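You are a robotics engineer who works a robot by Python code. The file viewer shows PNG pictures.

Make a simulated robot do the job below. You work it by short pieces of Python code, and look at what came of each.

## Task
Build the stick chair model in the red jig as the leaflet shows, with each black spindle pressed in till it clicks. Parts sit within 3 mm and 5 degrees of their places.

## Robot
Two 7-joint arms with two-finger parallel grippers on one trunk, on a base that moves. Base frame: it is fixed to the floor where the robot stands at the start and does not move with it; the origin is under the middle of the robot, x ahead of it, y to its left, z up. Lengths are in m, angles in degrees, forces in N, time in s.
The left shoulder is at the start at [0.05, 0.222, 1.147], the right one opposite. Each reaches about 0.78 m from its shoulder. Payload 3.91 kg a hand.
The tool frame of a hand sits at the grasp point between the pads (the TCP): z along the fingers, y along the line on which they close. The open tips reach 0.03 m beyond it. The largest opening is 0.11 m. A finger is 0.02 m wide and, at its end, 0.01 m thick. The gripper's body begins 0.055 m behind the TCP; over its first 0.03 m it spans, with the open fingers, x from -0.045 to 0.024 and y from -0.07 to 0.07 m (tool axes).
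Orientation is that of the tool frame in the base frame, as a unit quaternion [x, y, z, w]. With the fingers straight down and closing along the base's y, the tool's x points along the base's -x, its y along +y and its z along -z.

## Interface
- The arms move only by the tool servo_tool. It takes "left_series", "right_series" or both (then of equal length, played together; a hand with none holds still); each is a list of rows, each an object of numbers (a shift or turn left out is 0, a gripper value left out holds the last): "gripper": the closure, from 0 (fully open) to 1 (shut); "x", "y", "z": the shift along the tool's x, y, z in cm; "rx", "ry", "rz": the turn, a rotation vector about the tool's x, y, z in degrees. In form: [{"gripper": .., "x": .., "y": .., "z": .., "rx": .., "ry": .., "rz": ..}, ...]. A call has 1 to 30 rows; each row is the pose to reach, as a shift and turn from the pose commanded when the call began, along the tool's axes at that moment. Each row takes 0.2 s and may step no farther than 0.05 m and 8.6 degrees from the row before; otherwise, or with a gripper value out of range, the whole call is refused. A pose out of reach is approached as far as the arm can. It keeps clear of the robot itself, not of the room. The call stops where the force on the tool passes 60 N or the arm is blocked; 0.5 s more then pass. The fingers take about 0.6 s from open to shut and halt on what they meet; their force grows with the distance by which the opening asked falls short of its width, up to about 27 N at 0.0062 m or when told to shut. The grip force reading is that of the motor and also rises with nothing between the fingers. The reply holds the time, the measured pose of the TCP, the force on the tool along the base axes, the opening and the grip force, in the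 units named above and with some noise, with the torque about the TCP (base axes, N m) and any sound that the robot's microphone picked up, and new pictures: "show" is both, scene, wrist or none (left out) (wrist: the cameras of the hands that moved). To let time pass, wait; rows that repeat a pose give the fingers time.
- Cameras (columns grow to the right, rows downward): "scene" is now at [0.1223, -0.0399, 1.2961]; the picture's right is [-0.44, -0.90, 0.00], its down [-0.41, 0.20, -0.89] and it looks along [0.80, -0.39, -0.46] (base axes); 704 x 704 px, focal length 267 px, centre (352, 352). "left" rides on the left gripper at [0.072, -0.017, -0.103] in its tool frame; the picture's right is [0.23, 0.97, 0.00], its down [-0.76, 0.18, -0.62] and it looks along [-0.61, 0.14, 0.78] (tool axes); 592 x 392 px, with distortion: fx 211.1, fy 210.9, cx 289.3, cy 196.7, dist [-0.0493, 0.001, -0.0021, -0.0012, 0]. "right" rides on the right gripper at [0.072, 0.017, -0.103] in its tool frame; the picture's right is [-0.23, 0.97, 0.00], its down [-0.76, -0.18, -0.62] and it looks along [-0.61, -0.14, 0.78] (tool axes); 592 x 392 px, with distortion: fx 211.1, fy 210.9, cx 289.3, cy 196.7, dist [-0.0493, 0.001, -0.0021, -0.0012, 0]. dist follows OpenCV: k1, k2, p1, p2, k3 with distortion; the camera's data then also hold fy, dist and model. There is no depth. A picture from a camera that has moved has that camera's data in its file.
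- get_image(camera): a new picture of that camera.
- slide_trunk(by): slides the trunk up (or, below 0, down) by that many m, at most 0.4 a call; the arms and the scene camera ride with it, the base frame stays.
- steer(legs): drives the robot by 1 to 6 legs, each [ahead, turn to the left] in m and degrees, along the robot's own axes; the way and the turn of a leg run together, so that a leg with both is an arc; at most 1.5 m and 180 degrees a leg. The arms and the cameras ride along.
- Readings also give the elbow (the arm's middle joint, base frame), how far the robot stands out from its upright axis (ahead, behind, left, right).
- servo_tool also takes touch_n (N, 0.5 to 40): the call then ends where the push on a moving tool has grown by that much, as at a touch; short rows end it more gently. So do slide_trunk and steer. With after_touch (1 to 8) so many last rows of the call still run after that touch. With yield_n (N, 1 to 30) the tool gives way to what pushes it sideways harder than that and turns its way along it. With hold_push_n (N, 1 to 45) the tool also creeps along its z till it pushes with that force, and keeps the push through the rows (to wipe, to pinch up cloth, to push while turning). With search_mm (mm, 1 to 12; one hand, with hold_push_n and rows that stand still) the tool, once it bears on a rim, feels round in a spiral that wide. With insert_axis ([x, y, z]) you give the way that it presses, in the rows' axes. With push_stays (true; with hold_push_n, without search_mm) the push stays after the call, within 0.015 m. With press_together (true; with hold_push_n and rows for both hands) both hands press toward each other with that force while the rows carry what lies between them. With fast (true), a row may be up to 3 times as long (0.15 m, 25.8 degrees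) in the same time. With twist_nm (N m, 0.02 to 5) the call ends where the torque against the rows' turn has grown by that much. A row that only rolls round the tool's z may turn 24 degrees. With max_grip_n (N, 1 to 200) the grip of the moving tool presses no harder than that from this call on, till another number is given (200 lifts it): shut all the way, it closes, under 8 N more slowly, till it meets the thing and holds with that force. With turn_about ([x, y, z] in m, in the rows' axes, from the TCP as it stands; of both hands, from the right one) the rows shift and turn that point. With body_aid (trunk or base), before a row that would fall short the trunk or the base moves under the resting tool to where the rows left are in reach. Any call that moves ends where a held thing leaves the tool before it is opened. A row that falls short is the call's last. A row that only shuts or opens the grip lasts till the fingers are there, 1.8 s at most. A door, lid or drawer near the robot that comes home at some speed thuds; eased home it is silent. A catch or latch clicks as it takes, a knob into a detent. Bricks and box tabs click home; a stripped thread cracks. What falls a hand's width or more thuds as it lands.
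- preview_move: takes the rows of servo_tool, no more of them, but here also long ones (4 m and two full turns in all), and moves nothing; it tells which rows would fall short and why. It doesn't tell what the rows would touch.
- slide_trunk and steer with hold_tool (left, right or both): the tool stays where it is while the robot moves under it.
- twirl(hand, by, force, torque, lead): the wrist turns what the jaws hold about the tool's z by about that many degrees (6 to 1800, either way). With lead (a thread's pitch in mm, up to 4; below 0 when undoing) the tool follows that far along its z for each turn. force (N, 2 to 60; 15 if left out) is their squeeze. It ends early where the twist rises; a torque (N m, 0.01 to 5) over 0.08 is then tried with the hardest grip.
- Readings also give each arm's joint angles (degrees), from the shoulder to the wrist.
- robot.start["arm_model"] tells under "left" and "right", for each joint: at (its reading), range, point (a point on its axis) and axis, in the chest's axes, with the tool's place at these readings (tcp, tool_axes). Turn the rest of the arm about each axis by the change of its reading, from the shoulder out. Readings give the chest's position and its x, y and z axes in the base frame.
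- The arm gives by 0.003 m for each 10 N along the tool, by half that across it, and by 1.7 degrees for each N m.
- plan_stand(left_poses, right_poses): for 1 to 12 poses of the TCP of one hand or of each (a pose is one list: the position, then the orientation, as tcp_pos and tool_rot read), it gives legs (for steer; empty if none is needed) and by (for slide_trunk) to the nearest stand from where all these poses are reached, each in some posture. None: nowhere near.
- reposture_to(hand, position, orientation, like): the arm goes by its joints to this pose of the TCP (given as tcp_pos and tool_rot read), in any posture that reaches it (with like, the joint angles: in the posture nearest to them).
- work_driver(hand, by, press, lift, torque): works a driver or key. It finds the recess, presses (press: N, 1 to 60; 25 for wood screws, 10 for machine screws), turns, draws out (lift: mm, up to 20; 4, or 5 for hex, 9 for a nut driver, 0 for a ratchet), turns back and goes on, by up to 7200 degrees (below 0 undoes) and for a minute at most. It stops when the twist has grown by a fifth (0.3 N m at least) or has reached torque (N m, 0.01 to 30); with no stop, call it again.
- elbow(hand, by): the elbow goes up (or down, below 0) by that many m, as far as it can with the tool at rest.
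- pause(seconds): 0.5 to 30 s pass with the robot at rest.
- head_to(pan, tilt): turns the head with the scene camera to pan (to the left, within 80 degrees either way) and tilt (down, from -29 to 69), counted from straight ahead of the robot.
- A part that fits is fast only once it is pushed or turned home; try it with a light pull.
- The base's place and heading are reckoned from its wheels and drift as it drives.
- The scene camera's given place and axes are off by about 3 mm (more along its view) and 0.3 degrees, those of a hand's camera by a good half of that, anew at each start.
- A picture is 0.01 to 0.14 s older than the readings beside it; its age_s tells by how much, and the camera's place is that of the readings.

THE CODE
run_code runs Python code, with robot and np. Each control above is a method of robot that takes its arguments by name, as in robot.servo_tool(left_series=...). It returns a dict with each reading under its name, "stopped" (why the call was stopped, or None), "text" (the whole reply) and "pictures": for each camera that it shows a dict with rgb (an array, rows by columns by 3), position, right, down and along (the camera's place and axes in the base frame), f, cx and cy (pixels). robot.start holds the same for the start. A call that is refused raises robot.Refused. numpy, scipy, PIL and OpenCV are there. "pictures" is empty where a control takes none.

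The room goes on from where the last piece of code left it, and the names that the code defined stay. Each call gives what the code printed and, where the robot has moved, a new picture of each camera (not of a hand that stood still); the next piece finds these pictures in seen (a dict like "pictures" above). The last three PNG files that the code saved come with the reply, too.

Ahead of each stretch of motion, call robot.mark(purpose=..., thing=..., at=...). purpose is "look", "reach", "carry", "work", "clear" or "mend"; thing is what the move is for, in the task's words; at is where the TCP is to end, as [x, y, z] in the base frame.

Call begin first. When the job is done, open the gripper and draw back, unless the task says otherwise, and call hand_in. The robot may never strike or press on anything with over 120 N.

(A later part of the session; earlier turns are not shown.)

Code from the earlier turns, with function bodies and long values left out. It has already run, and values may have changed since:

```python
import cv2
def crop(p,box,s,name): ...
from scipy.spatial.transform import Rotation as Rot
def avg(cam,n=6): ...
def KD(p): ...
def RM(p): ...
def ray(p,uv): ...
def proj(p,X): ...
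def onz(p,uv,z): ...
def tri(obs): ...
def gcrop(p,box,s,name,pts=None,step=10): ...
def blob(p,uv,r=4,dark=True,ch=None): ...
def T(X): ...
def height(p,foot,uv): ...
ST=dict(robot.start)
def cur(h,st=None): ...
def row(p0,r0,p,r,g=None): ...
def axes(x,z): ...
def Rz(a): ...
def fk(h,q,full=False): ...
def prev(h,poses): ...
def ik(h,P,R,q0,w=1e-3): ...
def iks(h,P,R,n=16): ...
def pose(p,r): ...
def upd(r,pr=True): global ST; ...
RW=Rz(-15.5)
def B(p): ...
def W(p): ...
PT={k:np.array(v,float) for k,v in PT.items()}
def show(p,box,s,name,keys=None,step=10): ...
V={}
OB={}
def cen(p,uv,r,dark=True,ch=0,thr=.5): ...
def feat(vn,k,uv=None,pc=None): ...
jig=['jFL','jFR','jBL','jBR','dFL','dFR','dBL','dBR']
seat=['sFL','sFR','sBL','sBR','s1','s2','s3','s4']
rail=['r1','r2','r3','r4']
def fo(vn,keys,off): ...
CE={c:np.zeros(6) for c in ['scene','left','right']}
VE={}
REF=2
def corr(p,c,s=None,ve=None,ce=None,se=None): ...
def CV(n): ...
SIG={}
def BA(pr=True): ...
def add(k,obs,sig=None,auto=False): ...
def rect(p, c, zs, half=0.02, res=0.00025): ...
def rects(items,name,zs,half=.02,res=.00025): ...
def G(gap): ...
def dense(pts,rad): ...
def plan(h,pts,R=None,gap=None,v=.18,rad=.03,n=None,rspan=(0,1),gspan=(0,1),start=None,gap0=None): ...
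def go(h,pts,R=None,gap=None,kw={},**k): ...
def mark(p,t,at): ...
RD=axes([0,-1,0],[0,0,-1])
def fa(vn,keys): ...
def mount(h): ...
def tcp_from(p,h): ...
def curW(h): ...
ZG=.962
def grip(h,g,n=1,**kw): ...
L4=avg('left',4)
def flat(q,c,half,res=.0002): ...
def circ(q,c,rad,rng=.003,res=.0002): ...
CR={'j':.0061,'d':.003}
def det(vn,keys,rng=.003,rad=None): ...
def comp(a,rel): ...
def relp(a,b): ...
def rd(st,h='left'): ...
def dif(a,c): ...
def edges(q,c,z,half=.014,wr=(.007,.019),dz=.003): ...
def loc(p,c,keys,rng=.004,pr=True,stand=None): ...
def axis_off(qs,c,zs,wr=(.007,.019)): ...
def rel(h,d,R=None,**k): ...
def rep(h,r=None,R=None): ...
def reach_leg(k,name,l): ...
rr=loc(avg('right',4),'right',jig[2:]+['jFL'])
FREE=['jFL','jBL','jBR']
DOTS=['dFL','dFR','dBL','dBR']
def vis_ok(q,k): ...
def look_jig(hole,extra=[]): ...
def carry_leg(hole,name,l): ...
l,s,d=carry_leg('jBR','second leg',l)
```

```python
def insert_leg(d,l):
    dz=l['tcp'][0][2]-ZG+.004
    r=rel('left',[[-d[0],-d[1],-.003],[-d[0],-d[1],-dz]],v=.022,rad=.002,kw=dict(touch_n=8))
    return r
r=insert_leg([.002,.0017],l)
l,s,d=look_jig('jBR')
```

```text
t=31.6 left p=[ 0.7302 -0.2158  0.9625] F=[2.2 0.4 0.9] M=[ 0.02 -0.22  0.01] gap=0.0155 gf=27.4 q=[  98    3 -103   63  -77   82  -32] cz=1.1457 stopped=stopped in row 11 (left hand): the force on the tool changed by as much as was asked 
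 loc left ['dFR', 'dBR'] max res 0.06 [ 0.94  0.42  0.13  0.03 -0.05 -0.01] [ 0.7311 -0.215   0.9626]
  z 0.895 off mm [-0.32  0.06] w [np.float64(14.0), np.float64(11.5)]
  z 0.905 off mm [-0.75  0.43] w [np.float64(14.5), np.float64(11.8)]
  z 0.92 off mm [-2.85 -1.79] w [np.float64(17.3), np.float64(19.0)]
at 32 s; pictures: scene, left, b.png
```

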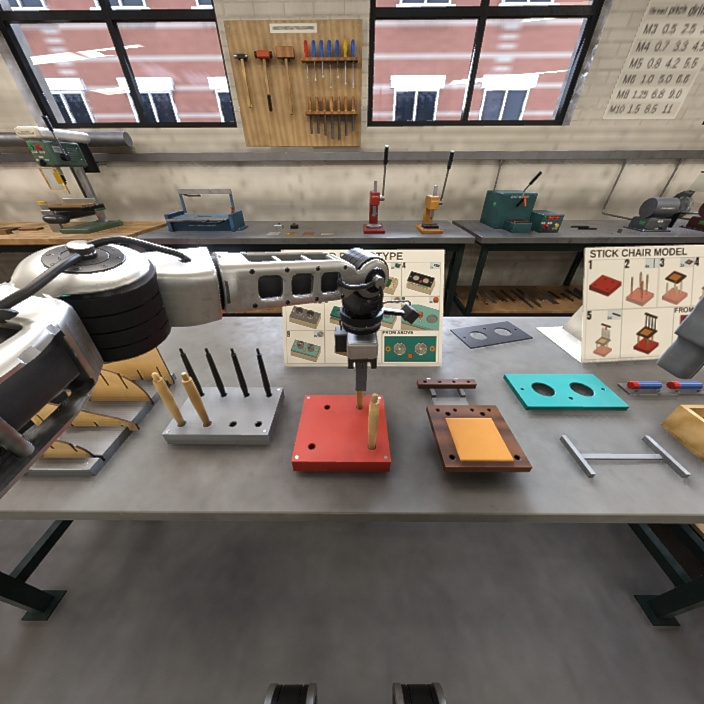

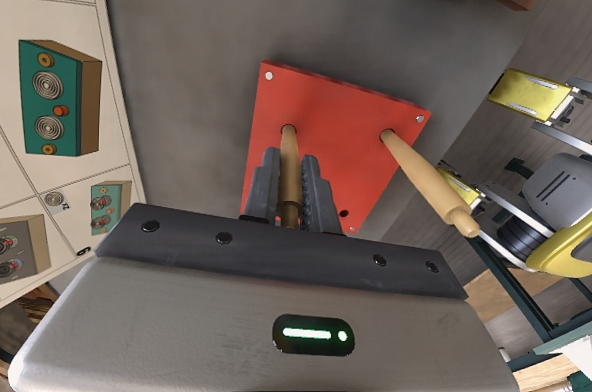

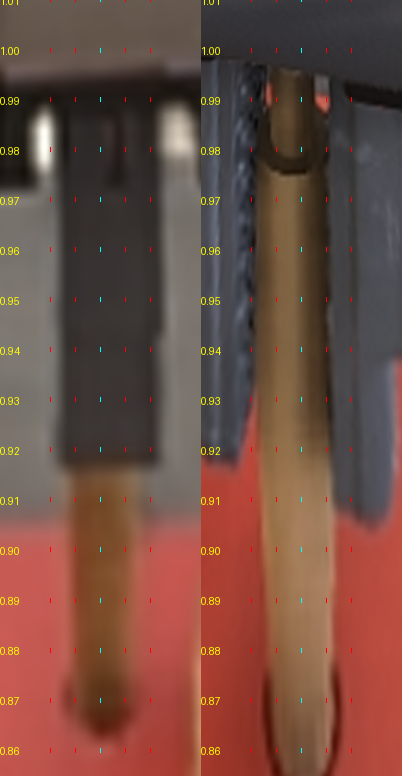

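```python
FREE=['jFL','jBL']
row_dir=np.array([np.sin(np.radians(.47)),np.cos(np.radians(.47)),0])
PT['h4'][2]=.8696
for i in (1,2,3): PT['h%d'%i]=PT['h4']+row_dir*.05*(4-i)
EMPTY=['h4','h3']
def reach_leg(k,name,l):
    p=l['tcp'][0];t=np.r_[PT[k][:2],ZG]
    mark('clear','leg in the jig',p);grip('left',G(.04))
    mark('reach',name,t)
    go('left',[p+[0,.04,.04],[.69,-.045,ZG+.05],t+[0,-.012,.04],t],RD,gap=.04,v=.2,rad=.03,start=l['tcp'])
    l=loc(avg('left',3),'left',['dkBR','dkFR']+EMPTY);print('grip off',np.round((l['tcp'][0]-t)*1e3,1));return l,l['tcp'][0]-t
l,e=reach_leg('h2','third leg',l)
LR2=l
assert np.abs(e).max()<.003
l,s,d=carry_leg('jBL','third leg',l)
```

```text
t=32.1 left p=[ 0.7287 -0.2152  0.9613] F=[0.5 0.4 0.7] M=[0.03 0.01 0.03] gap=0.0404 gf=0.0 q=[  98    3 -103   63  -77   83  -32] cz=1.1458 Fmean=[0.8 0.5 0.3] stopped=None 
t=34.6 left p=[0.6876 0.083  0.961 ] F=[ 0.4 -0.4  0.3] M=[ 0.01  0.02 -0.01] gap=0.0404 gf=0.1 roterr=[ 0.18  0.76 -0.36] q=[ 102   53 -106   93  -83   84  -52] cz=1.1458 stopped=None 
 loc left ['h3'] max res 0.06 [ 0.73 -0.66 -0.12 -0.04 -0.04 -0.  ] [0.6886 0.0825 0.9608]
grip off [-1.1 -1.3 -1.2]
t=35.3 left p=[0.6879 0.083  0.9591] F=[ 1.5 -0.   1.1] M=[-0.01 -0.13 -0.01] gap=0.0153 gf=26.7 q=[ 102   53 -106   94  -83   84  -52] cz=1.1457 Fmean=[ 1.  -0.1  0. ] stopped=None 
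t=38.3 left p=[ 0.7354 -0.1462  0.9992] F=[-0.1 -0.3 -0.6] M=[-0.01 -0.02 -0.02] gap=0.0150 gf=27.0 roterr=[-0.35  0.36  0.02] q=[ 102   15 -102   70  -76   86  -36] cz=1.1457 stopped=None 
 loc left ['jFL', 'dFL', 'dFR'] max res 0.31 [ 0.22  0.24 -0.47  0.06 -0.05  0.09] [ 0.7355 -0.1459  0.9988]
  z 0.895 off mm [2.77 1.43] w [np.float64(10.5), np.float64(10.7)]
  z 0.905 off mm [2.32 1.72] w [np.float64(11.0), np.float64(10.2)]
  z 0.92 off mm [2.25 1.41] w [np.float64(12.3), np.float64(11.0)]
at 38 s; pictures: scene, left, b.png
```

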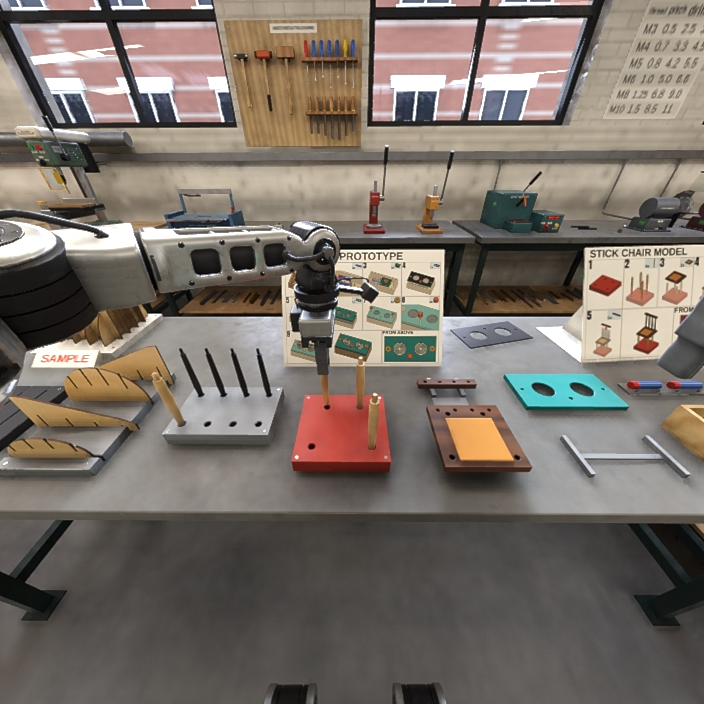

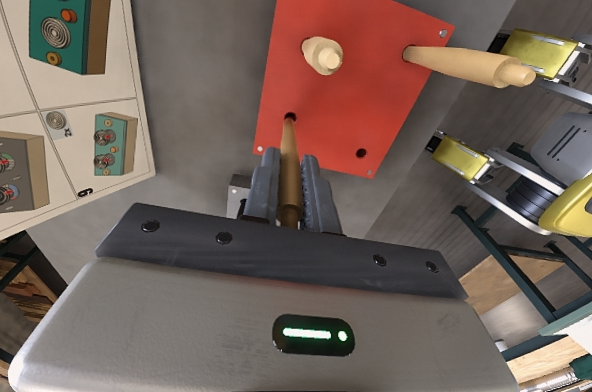

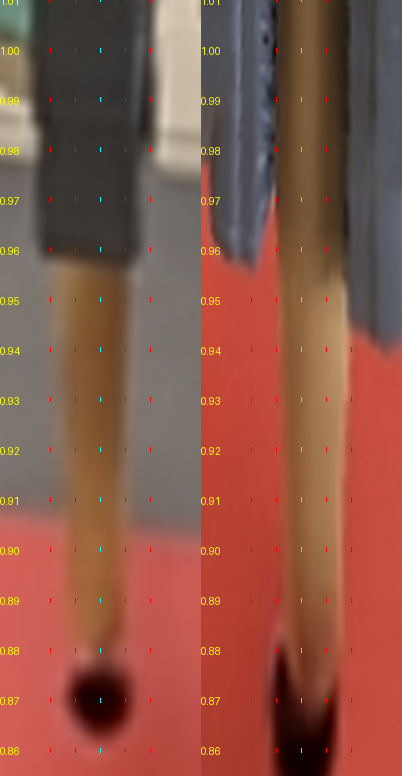

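```python
def insert_leg(d,l):
    dz=l['tcp'][0][2]-ZG+.007
    return rel('left',[[-d[0],-d[1],-.003],[-d[0],-d[1],-dz]],v=.022,rad=.002,kw=dict(touch_n=8))
LJ3=l
r=insert_leg([.0016,.0013],l)
l,s,d=look_jig('jBL')
```

```text
t=41.3 left p=[ 0.732  -0.1482  0.9604] F=[-0.5 -0.4  0.3] M=[-0.04  0.02  0.  ] gap=0.0150 gf=26.6 q=[  99   14 -103   72  -78   82  -35] cz=1.1456 stopped=stopped in row 12 (left hand): the force on the tool changed by as much as was asked 
 loc left ['jFL', 'dFL', 'dFR'] max res 0.22 [ 0.74  0.51  0.69  0.05 -0.02 -0.03] [ 0.7326 -0.1474  0.9612]
  z 0.895 off mm [-0.28 -0.79] w [np.float64(13.9), np.float64(11.1)]
  z 0.905 off mm [-0.58 -0.38] w [np.float64(14.3), np.float64(12.8)]
  z 0.92 off mm [-2.65  0.15] w [np.float64(17.5), np.float64(19.0)]
at 41 s; pictures: scene, left, b.png
```

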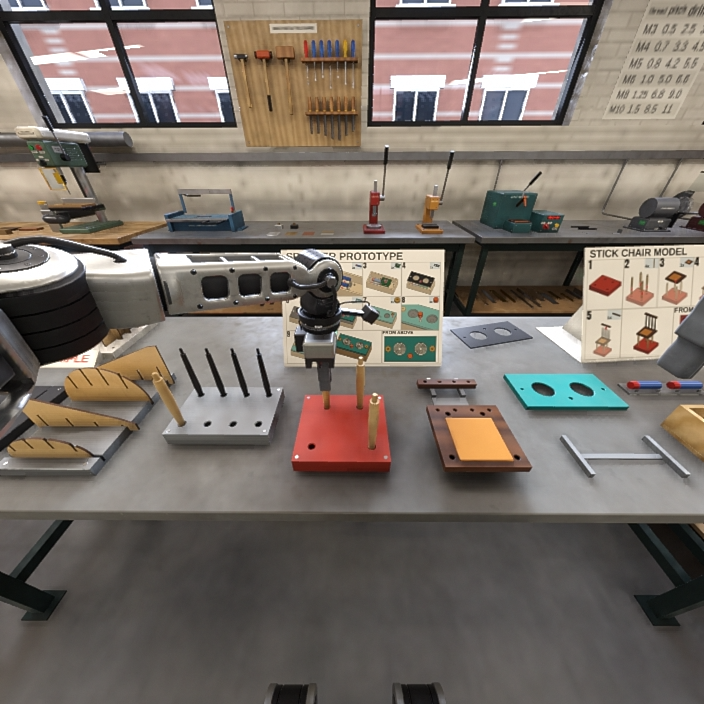

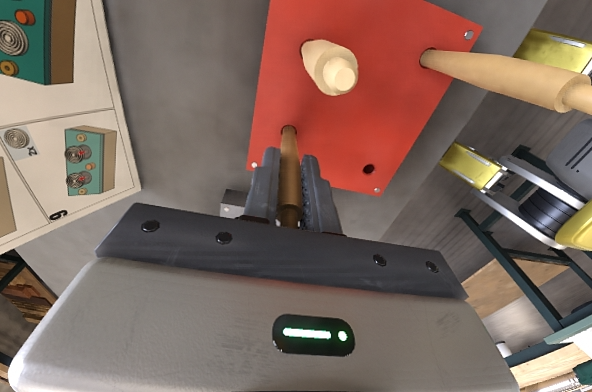

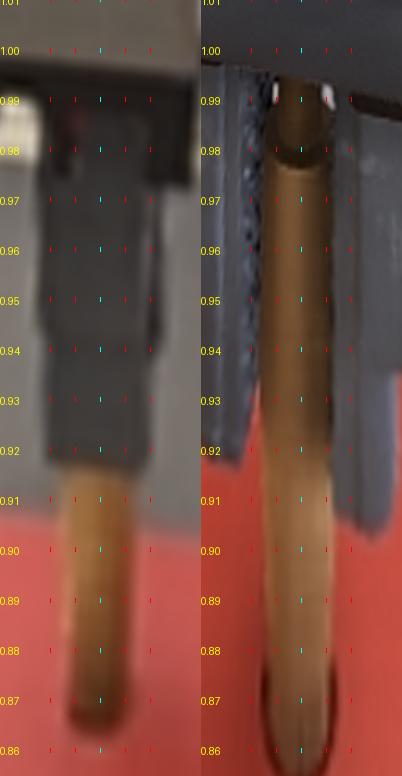

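```python
FREE=['jFL'];EMPTY=['h4','h3','h2']
l,e=reach_leg('h1','fourth leg',l)
LR1=l
assert np.abs(e).max()<.003
l,s,d=carry_leg('jFL','fourth leg',l)
gcrop(LR1,(0,0,420,260),3,'a.png',step=20)
```

```text
t=41.8 left p=[ 0.7329 -0.1477  0.9589] F=[1.  0.2 0.3] M=[0.01 0.   0.02] gap=0.0399 gf=0.0 q=[  99   15 -103   72  -78   82  -35] cz=1.1457 Fmean=[-0.1 -0.1  0.5] stopped=None 
t=44.3 left p=[0.6919 0.135  0.9616] F=[-0.1  0.3  0.2] M=[ 0.01 -0.02  0.02] gap=0.0399 gf=0.0 roterr=[-0.12  0.22 -0.09] q=[ 102   58 -106   90  -84   85  -60] cz=1.1460 stopped=None 
 loc left ['h2'] max res 0.05 [ 0.65 -0.59 -0.11 -0.03 -0.04 -0.  ] [0.6928 0.1346 0.9615]
grip off [ 2.6  0.8 -0.5]
t=45.3 left p=[0.6914 0.1355 0.9606] F=[-2.4  0.6  1.3] M=[0.01 0.24 0.02] gap=0.0155 gf=26.9 q=[ 102   58 -106   90  -84   85  -60] cz=1.1460 Fmean=[-1.2  0.   0.1] stopped=None 
t=48.6 left p=[ 0.6351 -0.1269  0.999 ] F=[-0.3  0.   0.5] M=[ 0.   -0.01 -0.03] gap=0.0155 gf=27.2 roterr=[-0.03 -0.37  0.02] q=[ 106   27 -102  102  -77   83  -18] cz=1.1468 stopped=None 
 loc left ['dBL'] max res 0.08 [ 0.68 -0.16  0.29 -0.01 -0.06 -0.02] [ 0.6359 -0.1269  0.9992]
  z 0.895 off mm [-1.69 -1.91] w [np.float64(11.2), np.float64(10.7)]
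  z 0.905 off mm [-2.3  -2.17] w [np.float64(12.7), np.float64(11.1)]
  z 0.92 off mm [-2.27 -2.05] w [np.float64(13.2), np.float64(11.9)]
at 49 s; pictures: scene, left, b.png, a.png
```

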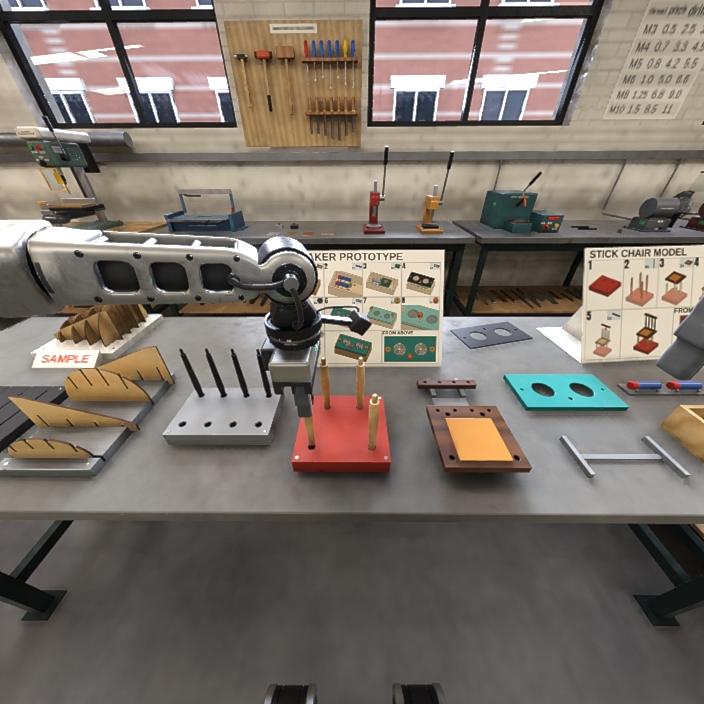

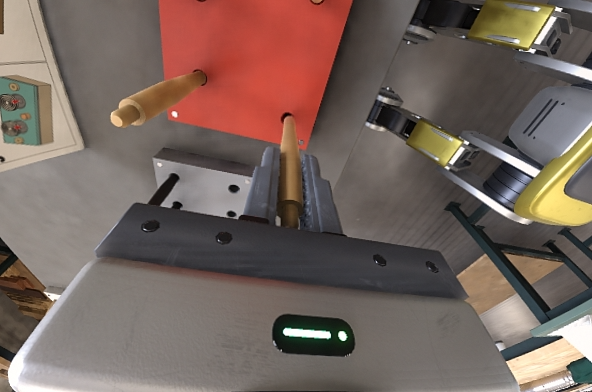

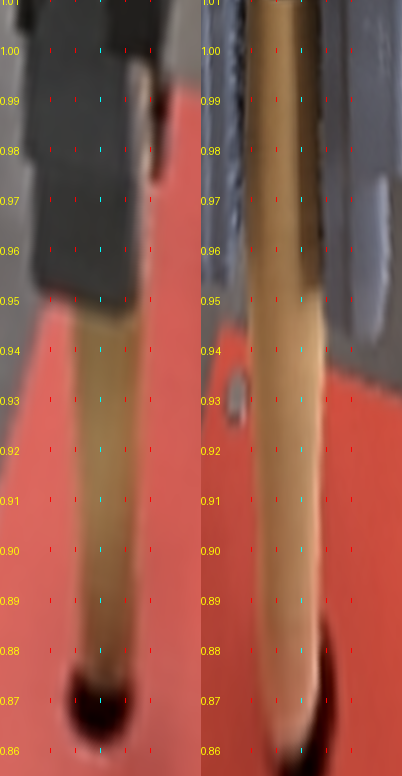

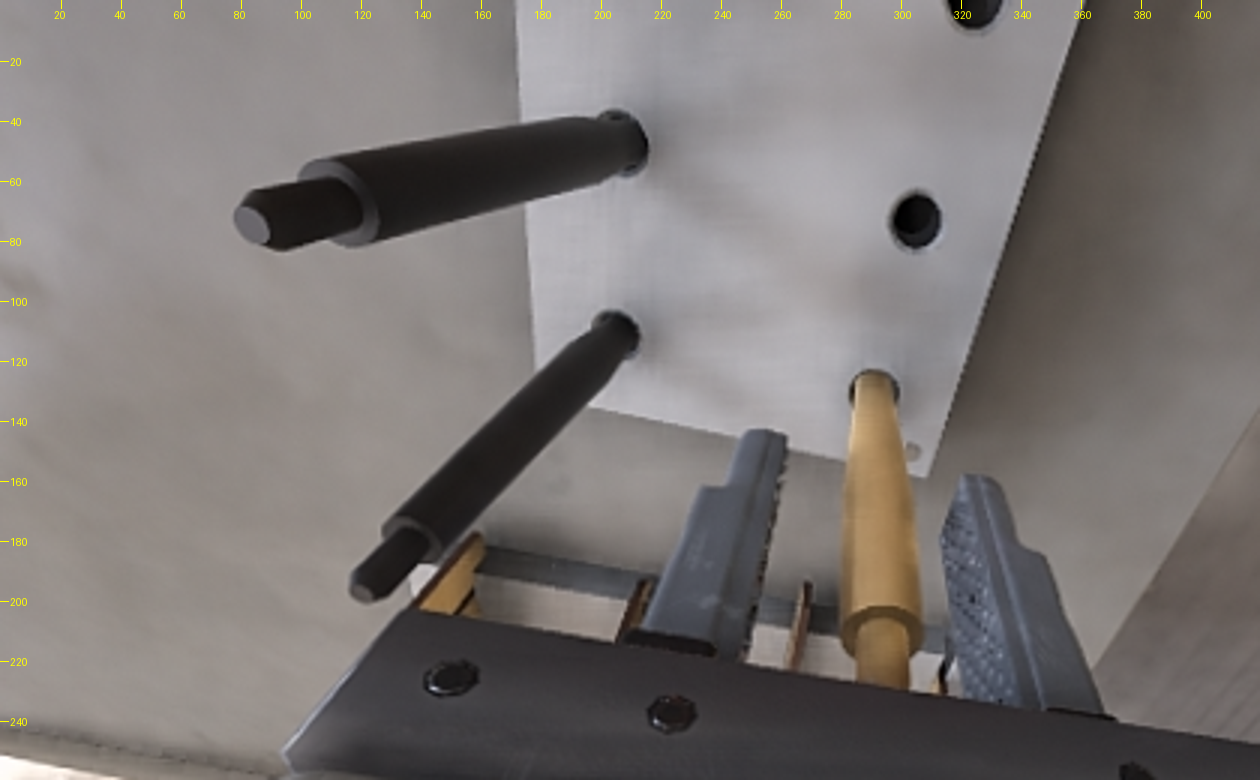

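```python
LJ4=l
r=insert_leg([-.0018,-.0015],l)
l,s,d=look_jig('jFL',['dkBR','h4'])
```

```text
t=51.4 left p=[ 0.6384 -0.1246  0.9624] F=[-1.8  0.   0.6] M=[ 0.06  0.15 -0.02] gap=0.0155 gf=27.7 q=[ 102   27 -104  102  -81   80  -18] cz=1.1467 stopped=stopped in row 12 (left hand): the force on the tool changed by as much as was asked 
 loc left ['dBL', 'dkBR', 'h4'] max res 0.39 [ 0.29 -0.43  0.18 -0.03  0.01 -0.02] [ 0.6389 -0.125   0.9625]
  z 0.895 off mm [-0.14 -0.5 ] w [np.float64(13.9), np.float64(11.9)]
  z 0.905 off mm [ 0.07 -0.29] w [np.float64(14.6), np.float64(12.8)]
  z 0.92 off mm [-4.96  2.28] w [np.float64(14.0), np.float64(19.0)]
at 51 s; pictures: scene, left, b.png
```

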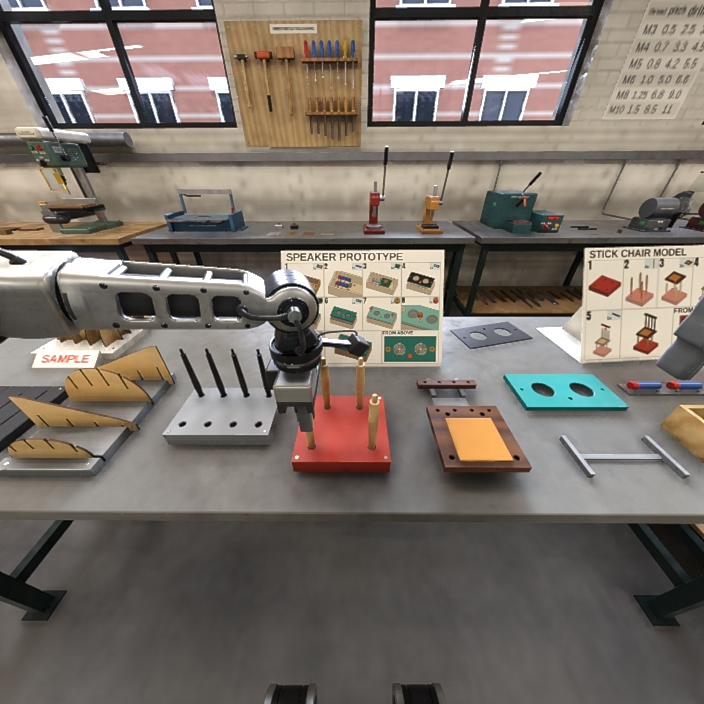

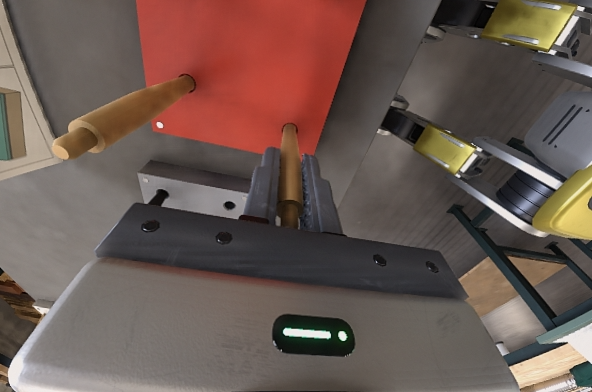

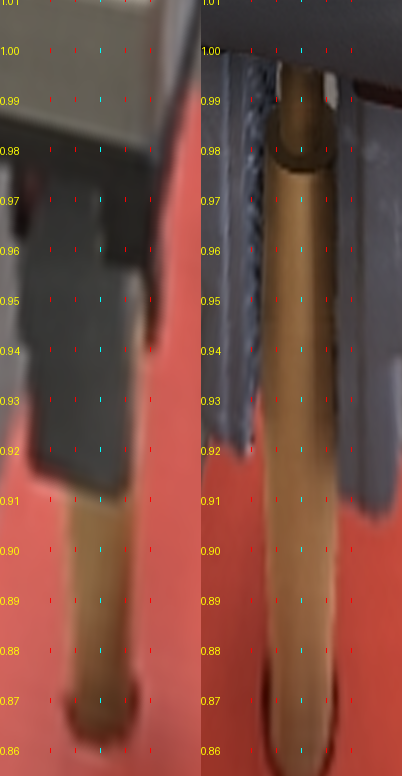

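```python
FREE=[];EMPTY=['h1','h2','h3','h4']
p=l['tcp'][0];tw=np.array([.665,.0,1.085]);RLW=Rot.from_euler('x',-50,degrees=True)*RD
print(RLW.apply([0,0,1]))
mark('clear','fourth leg',tw);grip('left',G(.04))
go('left',[p+[0,.03,.07],tw],RLW,v=.16,rad=.05,start=l['tcp'],rspan=(.2,1))
L6=avg('left');S6=avg('scene');R6=avg('right')
def chestW():
    return W(ST['chest position']),RW.inv()*Rot.from_matrix(np.array(ST['chest axes']).T)
def ikW(h,p,R,q0,dz=0,du=0,w=1e-3):
    c,Rc=chestW();return ik(h,Rc.inv().apply(np.array(p)-c-[du,0,dz]),Rc.inv()*R,np.array(q0,float),w)
def fkW(h,q,dz=0,du=0):
    c,Rc=chestW();c=c+[du,0,dz];P_,O_,pts=fk(h,q,True);return c+Rc.apply(P_),Rc*Rot.from_matrix(O_),c+Rc.apply(np.array(pts))
RH=axes([0,-1,0],[1,0,0])
print(chestW()[0])
for dz in [0,.08]:
    q=[10,55,-70,128,-66,-70,20]
    for p in [[.49,-.5,.93],[.52,-.42,.878],[.585,-.42,.878],[.59,-.42,.92],[.63,-.38,.99],[.64,-.33,1.025],[.62,-.18,1.025],[.62,-.18,.99]]:
        q,e=ikW('right',p,RH,q,dz);pts=fkW('right',q,dz)[2]
        print(dz,p,np.round(q),round(e,2),'elbow',np.round(pts[3],2),robot.plan_stand(right_poses=[pose(B(np.array(p)-[0,0,dz]),RW*RH)])['text'].replace('\n',' '))
```

```text
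[ 0.     -0.766  -0.6428]
t=52.0 left p=[ 0.6386 -0.1246  0.9624] F=[ 0.1 -0.5 -0.6] M=[ 0.02 -0.01  0.02] gap=0.0404 gf=0.1 q=[ 102   27 -104  102  -81   80  -18] cz=1.1468 Fmean=[-0.7  0.1  0.4] stopped=None 
t=54.6 left p=[0.6633 0.0017 1.084 ] F=[ 0.2 -0.1  0.3] M=[-0.    0.01  0.02] gap=0.0404 gf=0.1 roterr=[ 0.   -0.5   0.41] q=[ 92  64 -82  96 -46  73 -60] cz=1.1468 stopped=None 
[ 0.2151 -0.2009  1.1468]
0 [0.49, -0.5, 0.93] [ -1.  88. -80. 141. -83. -84.  36.] 0.0 elbow [ 0.27 -0.72  1.11] legs: [] by: 0.0
0 [0.52, -0.42, 0.878] [  4.  63. -80. 132. -79. -81.  20.] 0.0 elbow [ 0.28 -0.68  0.99] legs: [] by: 0.0
0 [0.585, -0.42, 0.878] [ 12.  60. -74. 127. -69. -73.  20.] 0.0 elbow [ 0.31 -0.67  0.99] legs: [] by: 0.0
0 [0.59, -0.42, 0.92] [ 15.  64. -72. 134. -63. -73.  14.] 0.0 elbow [ 0.31 -0.68  1.  ] legs: [] by: 0.0
0 [0.63, -0.38, 0.99] [ 27.  55. -68. 140. -45. -76.  -4.] 0.0 elbow [ 0.36 -0.66  0.99] legs: [] by: 0.0
0 [0.64, -0.33, 1.025] [ 34.  42. -68. 140. -39. -84. -16.] 0.0 elbow [ 0.4  -0.61  0.96] legs: [] by: 0.0
0 [0.62, -0.18, 1.025] [ 37.   8. -78. 122. -50. -96. -26.] 0.0 elbow [ 0.45 -0.45  0.91] legs: [] by: 0.0
0 [0.62, -0.18, 0.99] [ 35.  10. -81. 119. -53. -94. -20.] 0.0 elbow [ 0.44 -0.46  0.91] legs: [] by: 0.0
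0.08 [0.49, -0.5, 0.93] [ -3.  75. -79. 124. -86. -83.  40.] 0.0 elbow [ 0.26 -0.71  1.13] legs: [] by: 0.0
0.08 [0.52, -0.42, 0.878] [  2.  54. -79. 113. -84. -79.  30.] 0.0 elbow [ 0.27 -0.65  1.04] legs: [] by: 0.0
0.08 [0.585, -0.42, 0.878] [  9.  52. -76. 109. -77. -72.  30.] 0.0 elbow [ 0.3  -0.65  1.03] legs: [] by: 0.0
0.08 [0.59, -0.42, 0.92] [ 10.  56. -74. 118. -73. -72.  24.] 0.0 elbow [ 0.3  -0.66  1.05] legs: [] by: 0.0
0.08 [0.63, -0.38, 0.99] [ 19.  52. -70. 127. -58. -71.   7.] 0.0 elbow [ 0.34 -0.64  1.04] legs: [] by: 0.0
0.08 [0.64, -0.33, 1.025] [ 24.  42. -70. 129. -53. -76.  -5.] 0.0 elbow [ 0.37 -0.61  1.01] legs: [] by: 0.0
0.08 [0.62, -0.18, 1.025] [ 26.  11. -78. 113. -60. -85. -16.] 0.0 elbow [ 0.4  -0.46  0.96] legs: [] by: 0.0
0.08 [0.62, -0.18, 0.99] [ 24.  12. -80. 108. -63. -84. -10.] 0.0 elbow [ 0.39 -0.46  0.96] legs: [] by: 0.0
at 55 s; pictures: scene, left
```

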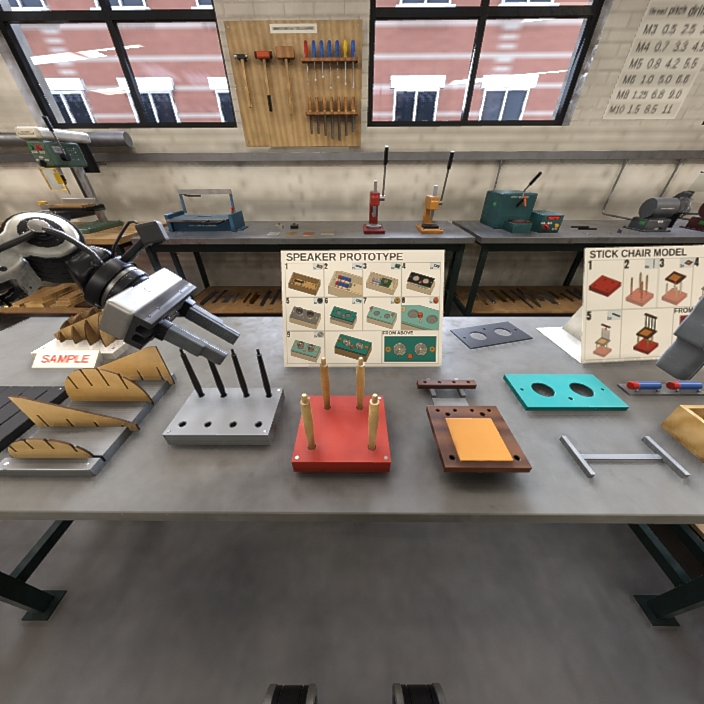

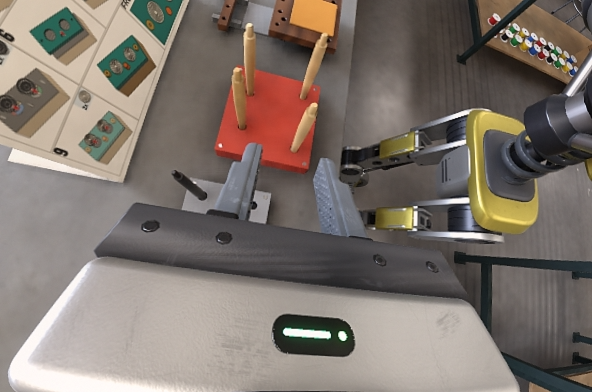

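```python
V['L6']=(L6,'left',2);V['S6']=(S6,'scene',2);V['R6']=(R6,'right',2)
CR.update({k:.005 for k in seat[:4]});CR.update({k:.0041 for k in seat[4:]+rail})
det('L6',DOTS);det('S6',DOTS+seat+['dkBR','h1','h2','h3','h4']);det('R6',['dFR','dFL','h4','h3'])
SIG.pop('h4')
for v in ['S2','L2','L3']:OB.pop((v,'h4'))
BA(False);print(CE,VE['L6'],VE['S6'])
for k in jig[:4]+seat+rail:print(k,PT[k])
l6,s6,r6=CV('L6'),CV('S6'),CV('R6')
gcrop(l6,(200,0,360,180),6,'a.png',pts=proj(l6,B([np.r_[PT[k][:2],.998] for k in jig[:4]])))
zs=PT['sFL'][2]
print('corners',[W(onz(CV('S1'),uv,zs)) for uv in [(120,602),(212.5,499.3),(155.5,473.3),(55.7,556.5)]])
print('thick',height(CV('S1'),onz(CV('S1'),(120,602),zs),(124.6,608)),height(CV('S2'),onz(CV('S2'),(531.5,466.7),zs),(529,471.4)))
print('cushion',[W(tri([(CV('S1'),a),(CV('L1'),b)])[0]) for a,b in [((135.5,573),(361.3,58.6)),((193.7,510.7),(310.8,88.5))]])
print('table z',height(CV('S2'),onz(CV('S2'),(291,461),PT['jFL'][2]),(293,470.6)))
print('edge',[W(onz(CV('L1'),uv,.84)) for uv in [(290,50),(360,7)]],[W(onz(s6,uv,.84)) for uv in [(500,513),(500,520)]])
gcrop(s6,(410,440,560,530),7,'b.png')
q0=np.array(ST['right_joint angles']);q1,_=ikW('right',[.49,-.45,.89],RH,[3,65,-80,130,-80,-80,25])
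for f in np.linspace(0,1,9):
    P_,R_,pts=fkW('right',q0+(q1-q0)*f);print(np.round(P_,3),np.round(R_.apply([0,0,1]),2),np.round(pts[5],2))
print(q1)
```

```text
{'scene': array([-1.9556,  1.3083,  0.5499, -0.0617,  0.0262,  0.2501]), 'left': array([ 0.4372, -1.0616, -1.6041,  0.0737, -0.0056,  0.0542]), 'right': array([1.7805, 0.0035, 0.9248, 0.0746, 0.067 , 0.1095])} [ 0.2187 -0.1518  0.0857 -0.0253 -0.0255  0.0263] [-0.1572  0.0556  0.142   0.0267 -0.0023 -0.0295]
jFL [ 0.6383 -0.126   0.8687]
jFR [ 0.6372 -0.2336  0.8688]
jBL [ 0.7326 -0.1471  0.8688]
jBR [ 0.7319 -0.2147  0.8688]
sFL [ 0.6062 -0.365   0.8832]
sFR [ 0.6051 -0.4727  0.8832]
sBL [ 0.7004 -0.3857  0.8832]
sBR [ 0.6999 -0.4537  0.8832]
s1 [ 0.7106 -0.369   0.8832]
s2 [ 0.7106 -0.403   0.8832]
s3 [ 0.7104 -0.4368  0.8832]
s4 [ 0.7101 -0.4708  0.8832]
r1 [ 0.8154 -0.37    0.8653]
r2 [ 0.8152 -0.4037  0.8653]
r3 [ 0.8152 -0.4376  0.8653]
r4 [ 0.815  -0.4716  0.8653]
corners [array([ 0.5902, -0.3497,  0.8832]), array([ 0.5885, -0.4885,  0.8832]), array([ 0.7228, -0.4902,  0.8832]), array([ 0.7236, -0.3503,  0.8832])]
thick (np.float64(0.8681749446650006), np.float64(0.00037955883669927085)) (np.float64(0.8706274075807676), np.float64(0.000695817758891976))
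cushion [array([ 0.5974, -0.3755,  0.8894]), array([ 0.5976, -0.4623,  0.8877])]
table z (np.float64(0.839822524920057), np.float64(0.0003148764256424057))
edge [array([ 0.5364, -0.4664,  0.84  ]), array([ 0.54  , -0.3435,  0.84  ])] [array([ 0.5375, -0.4282,  0.84  ]), array([ 0.5275, -0.4236,  0.84  ])]
[ 0.507 -0.514  1.177] [-0.  0. -1.] [ 0.51 -0.51  1.37]
[ 0.538 -0.606  1.11 ] [ 0.04 -0.27 -0.96] [ 0.53 -0.55  1.29]
[ 0.549 -0.68   1.05 ] [ 0.06 -0.53 -0.85] [ 0.54 -0.58  1.21]
[ 0.552 -0.726  0.998] [ 0.13 -0.72 -0.68] [ 0.53 -0.59  1.13]
[ 0.556 -0.736  0.953] [ 0.29 -0.81 -0.51] [ 0.5  -0.58  1.05]
[ 0.561 -0.707  0.914] [ 0.51 -0.78 -0.36] [ 0.46 -0.56  0.98]
[ 0.558 -0.642  0.884] [ 0.76 -0.6  -0.25] [ 0.41 -0.53  0.93]
[ 0.536 -0.55   0.873] [ 0.93 -0.32 -0.15] [ 0.36 -0.49  0.9 ]
[ 0.49 -0.45  0.89] [ 1. -0. -0.] [ 0.3  -0.45  0.89]
[  0.0154  71.3675 -81.6147 135.1373 -84.0051 -84.1453  25.9327]
at 55 s; pictures: a.png, b.png
```

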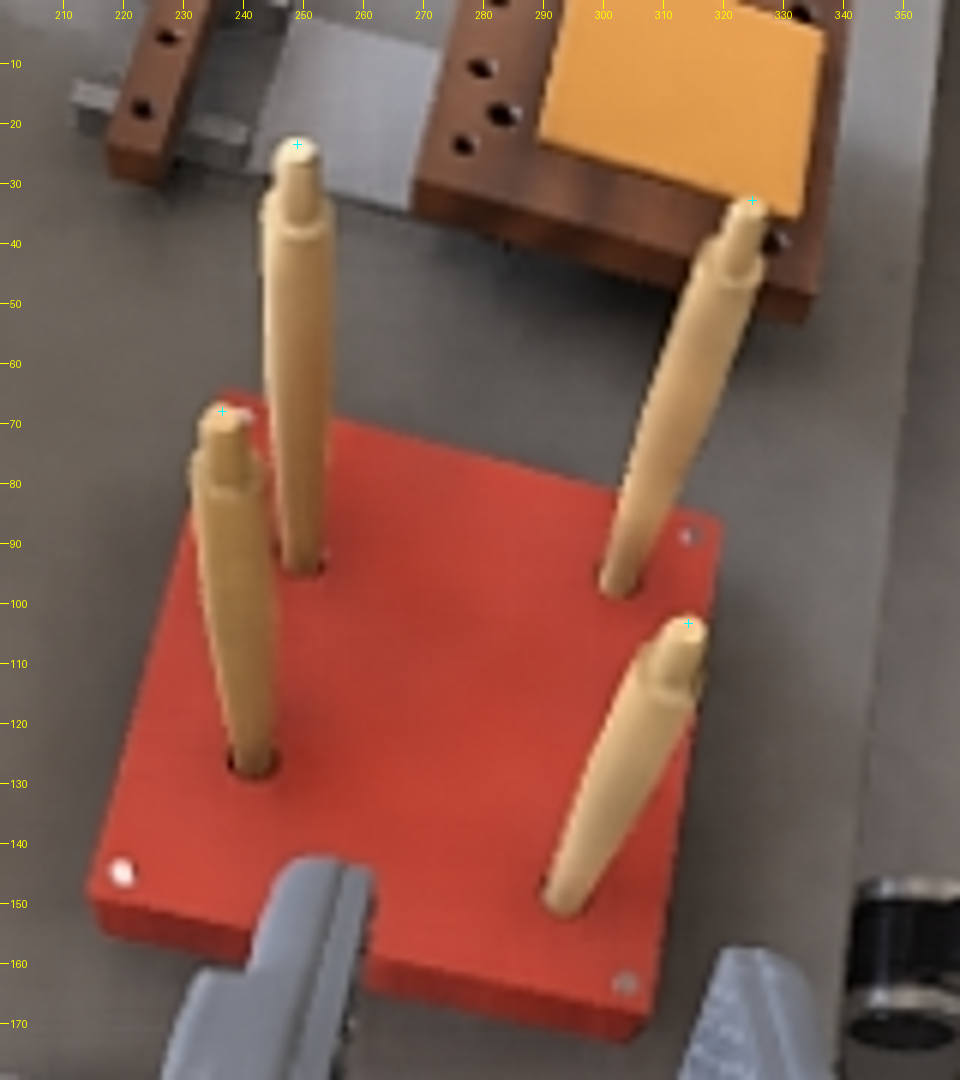

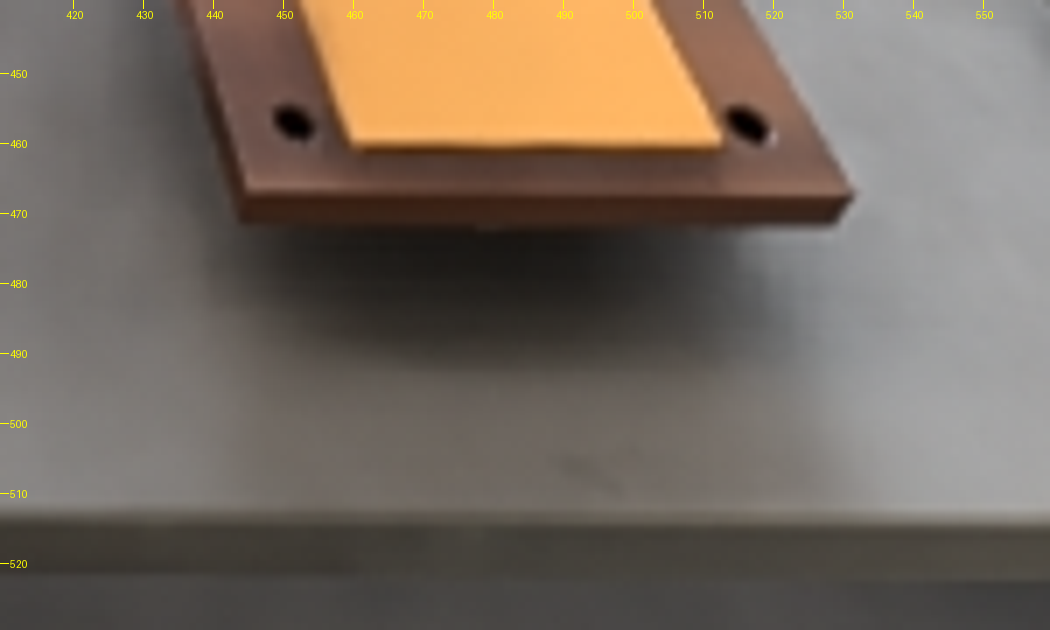

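```python
def intool(p,h,uv,ax,val):
    q=corr(p,h);P_,R_=tcp_from(p,h);o,d=ray(q,uv);o=R_.inv().apply(W(o)-P_);d=R_.inv().apply(W(d));return o+d*(val-o[ax])/d[ax]
for uv in [(280,148),(264.5,149),(261,166),(254.5,166.5),(243,214),(238.3,216),(276,222)]: print(uv,intool(L4,'left',uv,0,.01))
body=np.array([[x,y,z] for x in (-.045,.024) for y in (-.08,.08) for z in (-.055,-.11)]+[[0,.07,.03],[0,-.07,.03],[.1,.017,-.11]])
for tg in [[.47,-.56,.98],[.46,-.58,1.0],[.47,-.6,1.02],[.45,-.55,.95]]:
    q1,e=ikW('right',tg,RH,[-10,80,-70,135,-85,-75,35]);print(tg,np.round(q1),round(e,2),robot.plan_stand(right_poses=[pose(B(tg),RW*RH)])['text'].replace('\n',' '))
    cl=[]
    for f in np.linspace(0,1,21):
        P_,R_,pts=fkW('right',q0+(q1-q0)*f);X=P_+R_.apply(body);cl.append(np.min(np.hypot(np.clip(.537-X[:,0],0,9),np.clip(X[:,2]-.89,0,9))))
    print('  clearance',np.round(min(cl),3))
print(robot.preview_move(right_series=[{'x':.1}]))
```

```text
(280, 148) [ 0.01   -0.0082  0.031 ]
(264.5, 149) [ 0.01   -0.0184  0.0247]
(261, 166) [ 0.01   -0.0184  0.0026]
(254.5, 166.5) [ 0.01   -0.022   0.0007]
(243, 214) [ 0.01   -0.0219 -0.0387]
(238.3, 216) [ 0.01   -0.0236 -0.0403]
(276, 222) [ 0.01   -0.0076 -0.0402]
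[0.47, -0.56, 0.98] [-12. 109. -76. 143. -87. -92.  56.] 0.55 legs: [[0.075, 0.0]] by: 0.0
  clearance 0.022
[0.46, -0.58, 1.0] [-12. 117. -80. 143. -89. -95.  63.] 0.65 legs: [[0.0, -90.0], [-0.075, 0.0], [0.0, 90.0]] by: 0.0
  clearance 0.046
[0.47, -0.6, 1.02] [ -6. 124. -82. 143. -86. -91.  71.] 0.42 legs: [] by: 0.0
  clearance 0.067
[0.45, -0.55, 0.95] [-14. 101. -79. 141. -90. -94.  50.] 0.0 legs: [] by: 0.0
  clearance 0.002
{'stopped': None, 'text': 'every row is in reach', 'every row is in reach': '', 'pictures': {}}
at 55 s; pictures: scene
```

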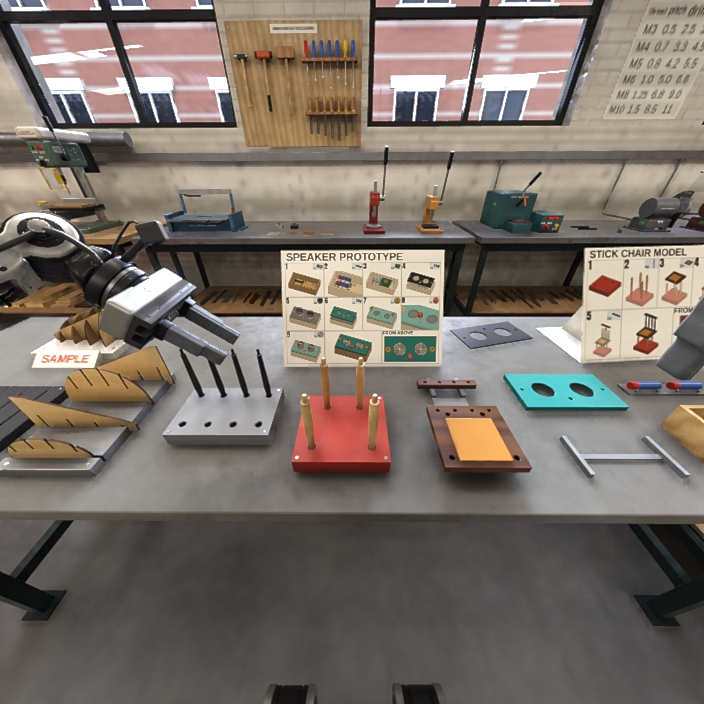

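```python
def boxd(X,lo,hi): return np.linalg.norm(np.clip(np.array(lo)-X,0,9)+np.clip(X-np.array(hi),0,9),axis=1).min()
for tg in [[.55,-.6,.99],[.53,-.58,.98],[.52,-.58,.99],[.53,-.6,1.0],[.52,-.55,.97]]:
    q1,e=ikW('right',tg,RH,[5,95,-80,135,-75,-80,45]);print(tg,np.round(q1),round(e,2),robot.plan_stand(right_poses=[pose(B(tg),RW*RH)])['text'].replace('\n',' '))
    cl=[]
    for f in np.linspace(0,1,21):
        P_,R_,pts=fkW('right',q0+(q1-q0)*f);X=P_+R_.apply(body);cl.append([boxd(X,[.537,-2,.8],[1.2,1,.84]),boxd(X,[.585,-.49,.8],[.73,-.35,.89]),boxd(X,[.59,-.95,.8],[.73,-.6,.86])])
    print('  clearance',np.round(np.min(cl,0),3))
```

```text
[0.55, -0.6, 0.99] [ 10. 111. -74. 136. -73. -70.  62.] 0.0 legs: [] by: 0.0
  clearance [0.08  0.113 0.061]
[0.53, -0.58, 0.98] [  8. 109. -77. 139. -76. -75.  58.] 0.0 legs: [] by: 0.0
  clearance [0.07  0.096 0.06 ]
[0.52, -0.58, 0.99] [  7. 112. -78. 141. -77. -76.  59.] 0.0 legs: [] by: 0.0
  clearance [0.08  0.101 0.071]
[0.53, -0.6, 1.0] [  9. 115. -77. 139. -76. -73.  65.] 0.0 legs: [] by: 0.0
  clearance [0.09  0.12  0.076]
[0.52, -0.55, 0.97] [  7. 103. -78. 142. -76. -78.  50.] 0.0 legs: [] by: 0.0
  clearance [0.06  0.07  0.049]
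at 55 s; pictures: scene
```

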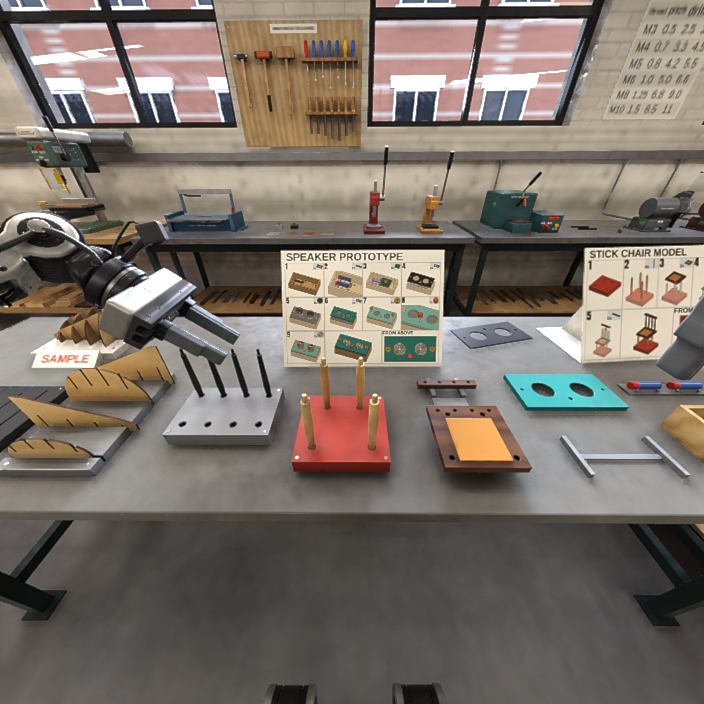

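```python
sc=(PT['sFL']+PT['sFR'])/2
mark('reach','seat',[.586,sc[1],.878])
tg=[.53,-.58,.98];q1,e=ikW('right',tg,RH,[0,95,-70,139,-78,-75,45]);print(q1)
r=upd(robot.reposture_to(hand='right',position=[float(x) for x in B(tg)],orientation=[float(x) for x in (RW*RH).as_quat()],like=[float(x) for x in q1]),False);rep('right',r,RH)
print(prev('right',[(B(p),RW*RH) for p in [[.51,-.47,.9],[.535,-.419,.88],[.585,-.42,.878],[.59,-.42,.92],[.64,-.38,.99],[.645,-.33,1.025],[.62,-.18,1.025],[.62,-.18,.99]]]))
```

```text
[  2.0316 109.3479 -72.0631 139.3855 -75.0647 -76.7352  58.3257]
t=59.7 right p=[ 0.5303 -0.5795  0.9794] F=[ 0.8  0.2 -0.9] M=[-0.03 -0.01  0.01] gap=0.1099 gf=0.0 roterr=[ 0.09 -0.04 -0.15] q=[  1 109 -71 139 -75 -77  58] cz=1.1467 stopped=None 
every row is in reach
at 60 s; pictures: scene, right
```

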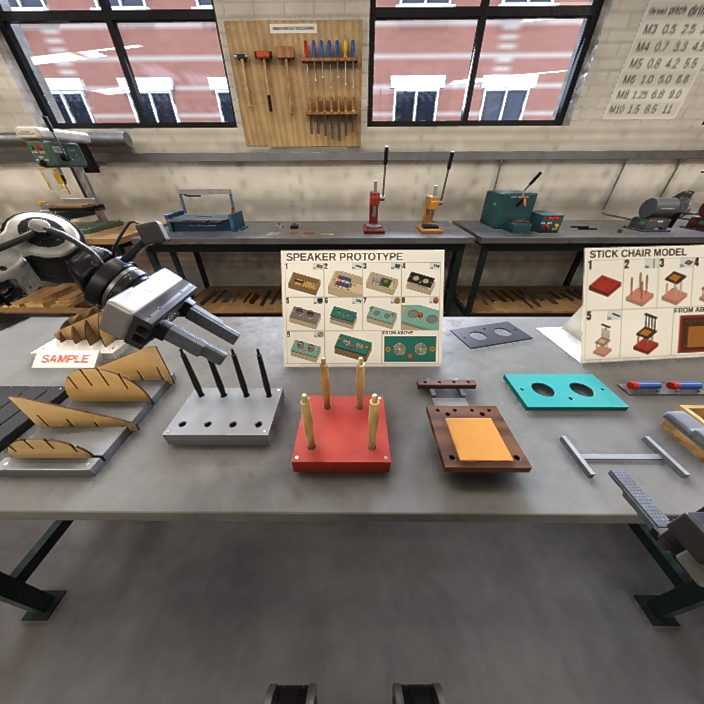

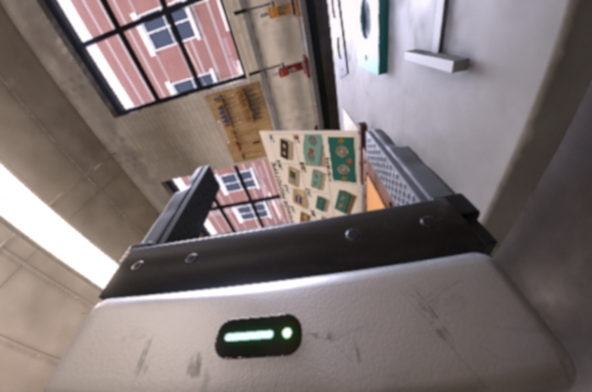

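```python
RH=Rz(-.55)*axes([0,-1,0],[1,0,0])
r=go('right',[[.515,-.50,.915],[.515,-.425,.881],[.545,-.4183,.880]],RH,gap=.034,v=.14,rad=.04,gspan=(0,.45))
R7=avg('right');S7=avg('scene');V['R7']=(R7,'right',2);V['S7']=(S7,'scene',2)
def virt(q,fwd,name,f=700,size=(1100,800),pts=None,up=(0,0,1)):
    z=np.array(fwd,float);z/=np.linalg.norm(z);x=np.cross(z,up);x/=np.linalg.norm(x);y=np.cross(z,x)
    vq=dict(position=q['position'],right=B(x),down=B(y),along=B(z),f=f,cx=size[0]/2,cy=size[1]/2)
    U,Vv=np.meshgrid(np.arange(size[0]),np.arange(size[1]))
    D=((U.ravel()-vq['cx'])/f)[:,None]*vq['right']+((Vv.ravel()-vq['cy'])/f)[:,None]*vq['down']+vq['along']
    uv=proj(q,q['position']+D).reshape(size[1],size[0],2).astype(np.float32)
    vq['rgb']=cv2.remap(q['rgb'],uv[...,0],uv[...,1],cv2.INTER_CUBIC)
    gcrop(vq,(0,0,*size),1,name,pts=None if pts is None else proj(vq,B(pts)),step=50);return vq
SC=np.array([[.5902,-.3497,0],[.5888,-.4885,0],[.7228,-.4902,0]])
vq=virt(CV('R7'),[1,.4,0],'a.png',pts=np.r_[SC+[0,0,.8832],SC+[0,0,.8692],[[.537,v,.839] for v in (-.5,-.48,-.46)]])
print(rd(ST,'right')[0])
```

```text
t=61.9 right p=[ 0.5434 -0.4176  0.8807] F=[-0.2 -0.1 -0.5] M=[ 0.   -0.01 -0.02] gap=0.0345 gf=0.0 roterr=[ 0.07 -0.18  0.29] q=[  4  61 -74 130 -76 -77  19] cz=1.1468 stopped=None 
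[ 0.5423 -0.4181  0.8795]
at 62 s; pictures: scene, right, a.png
```

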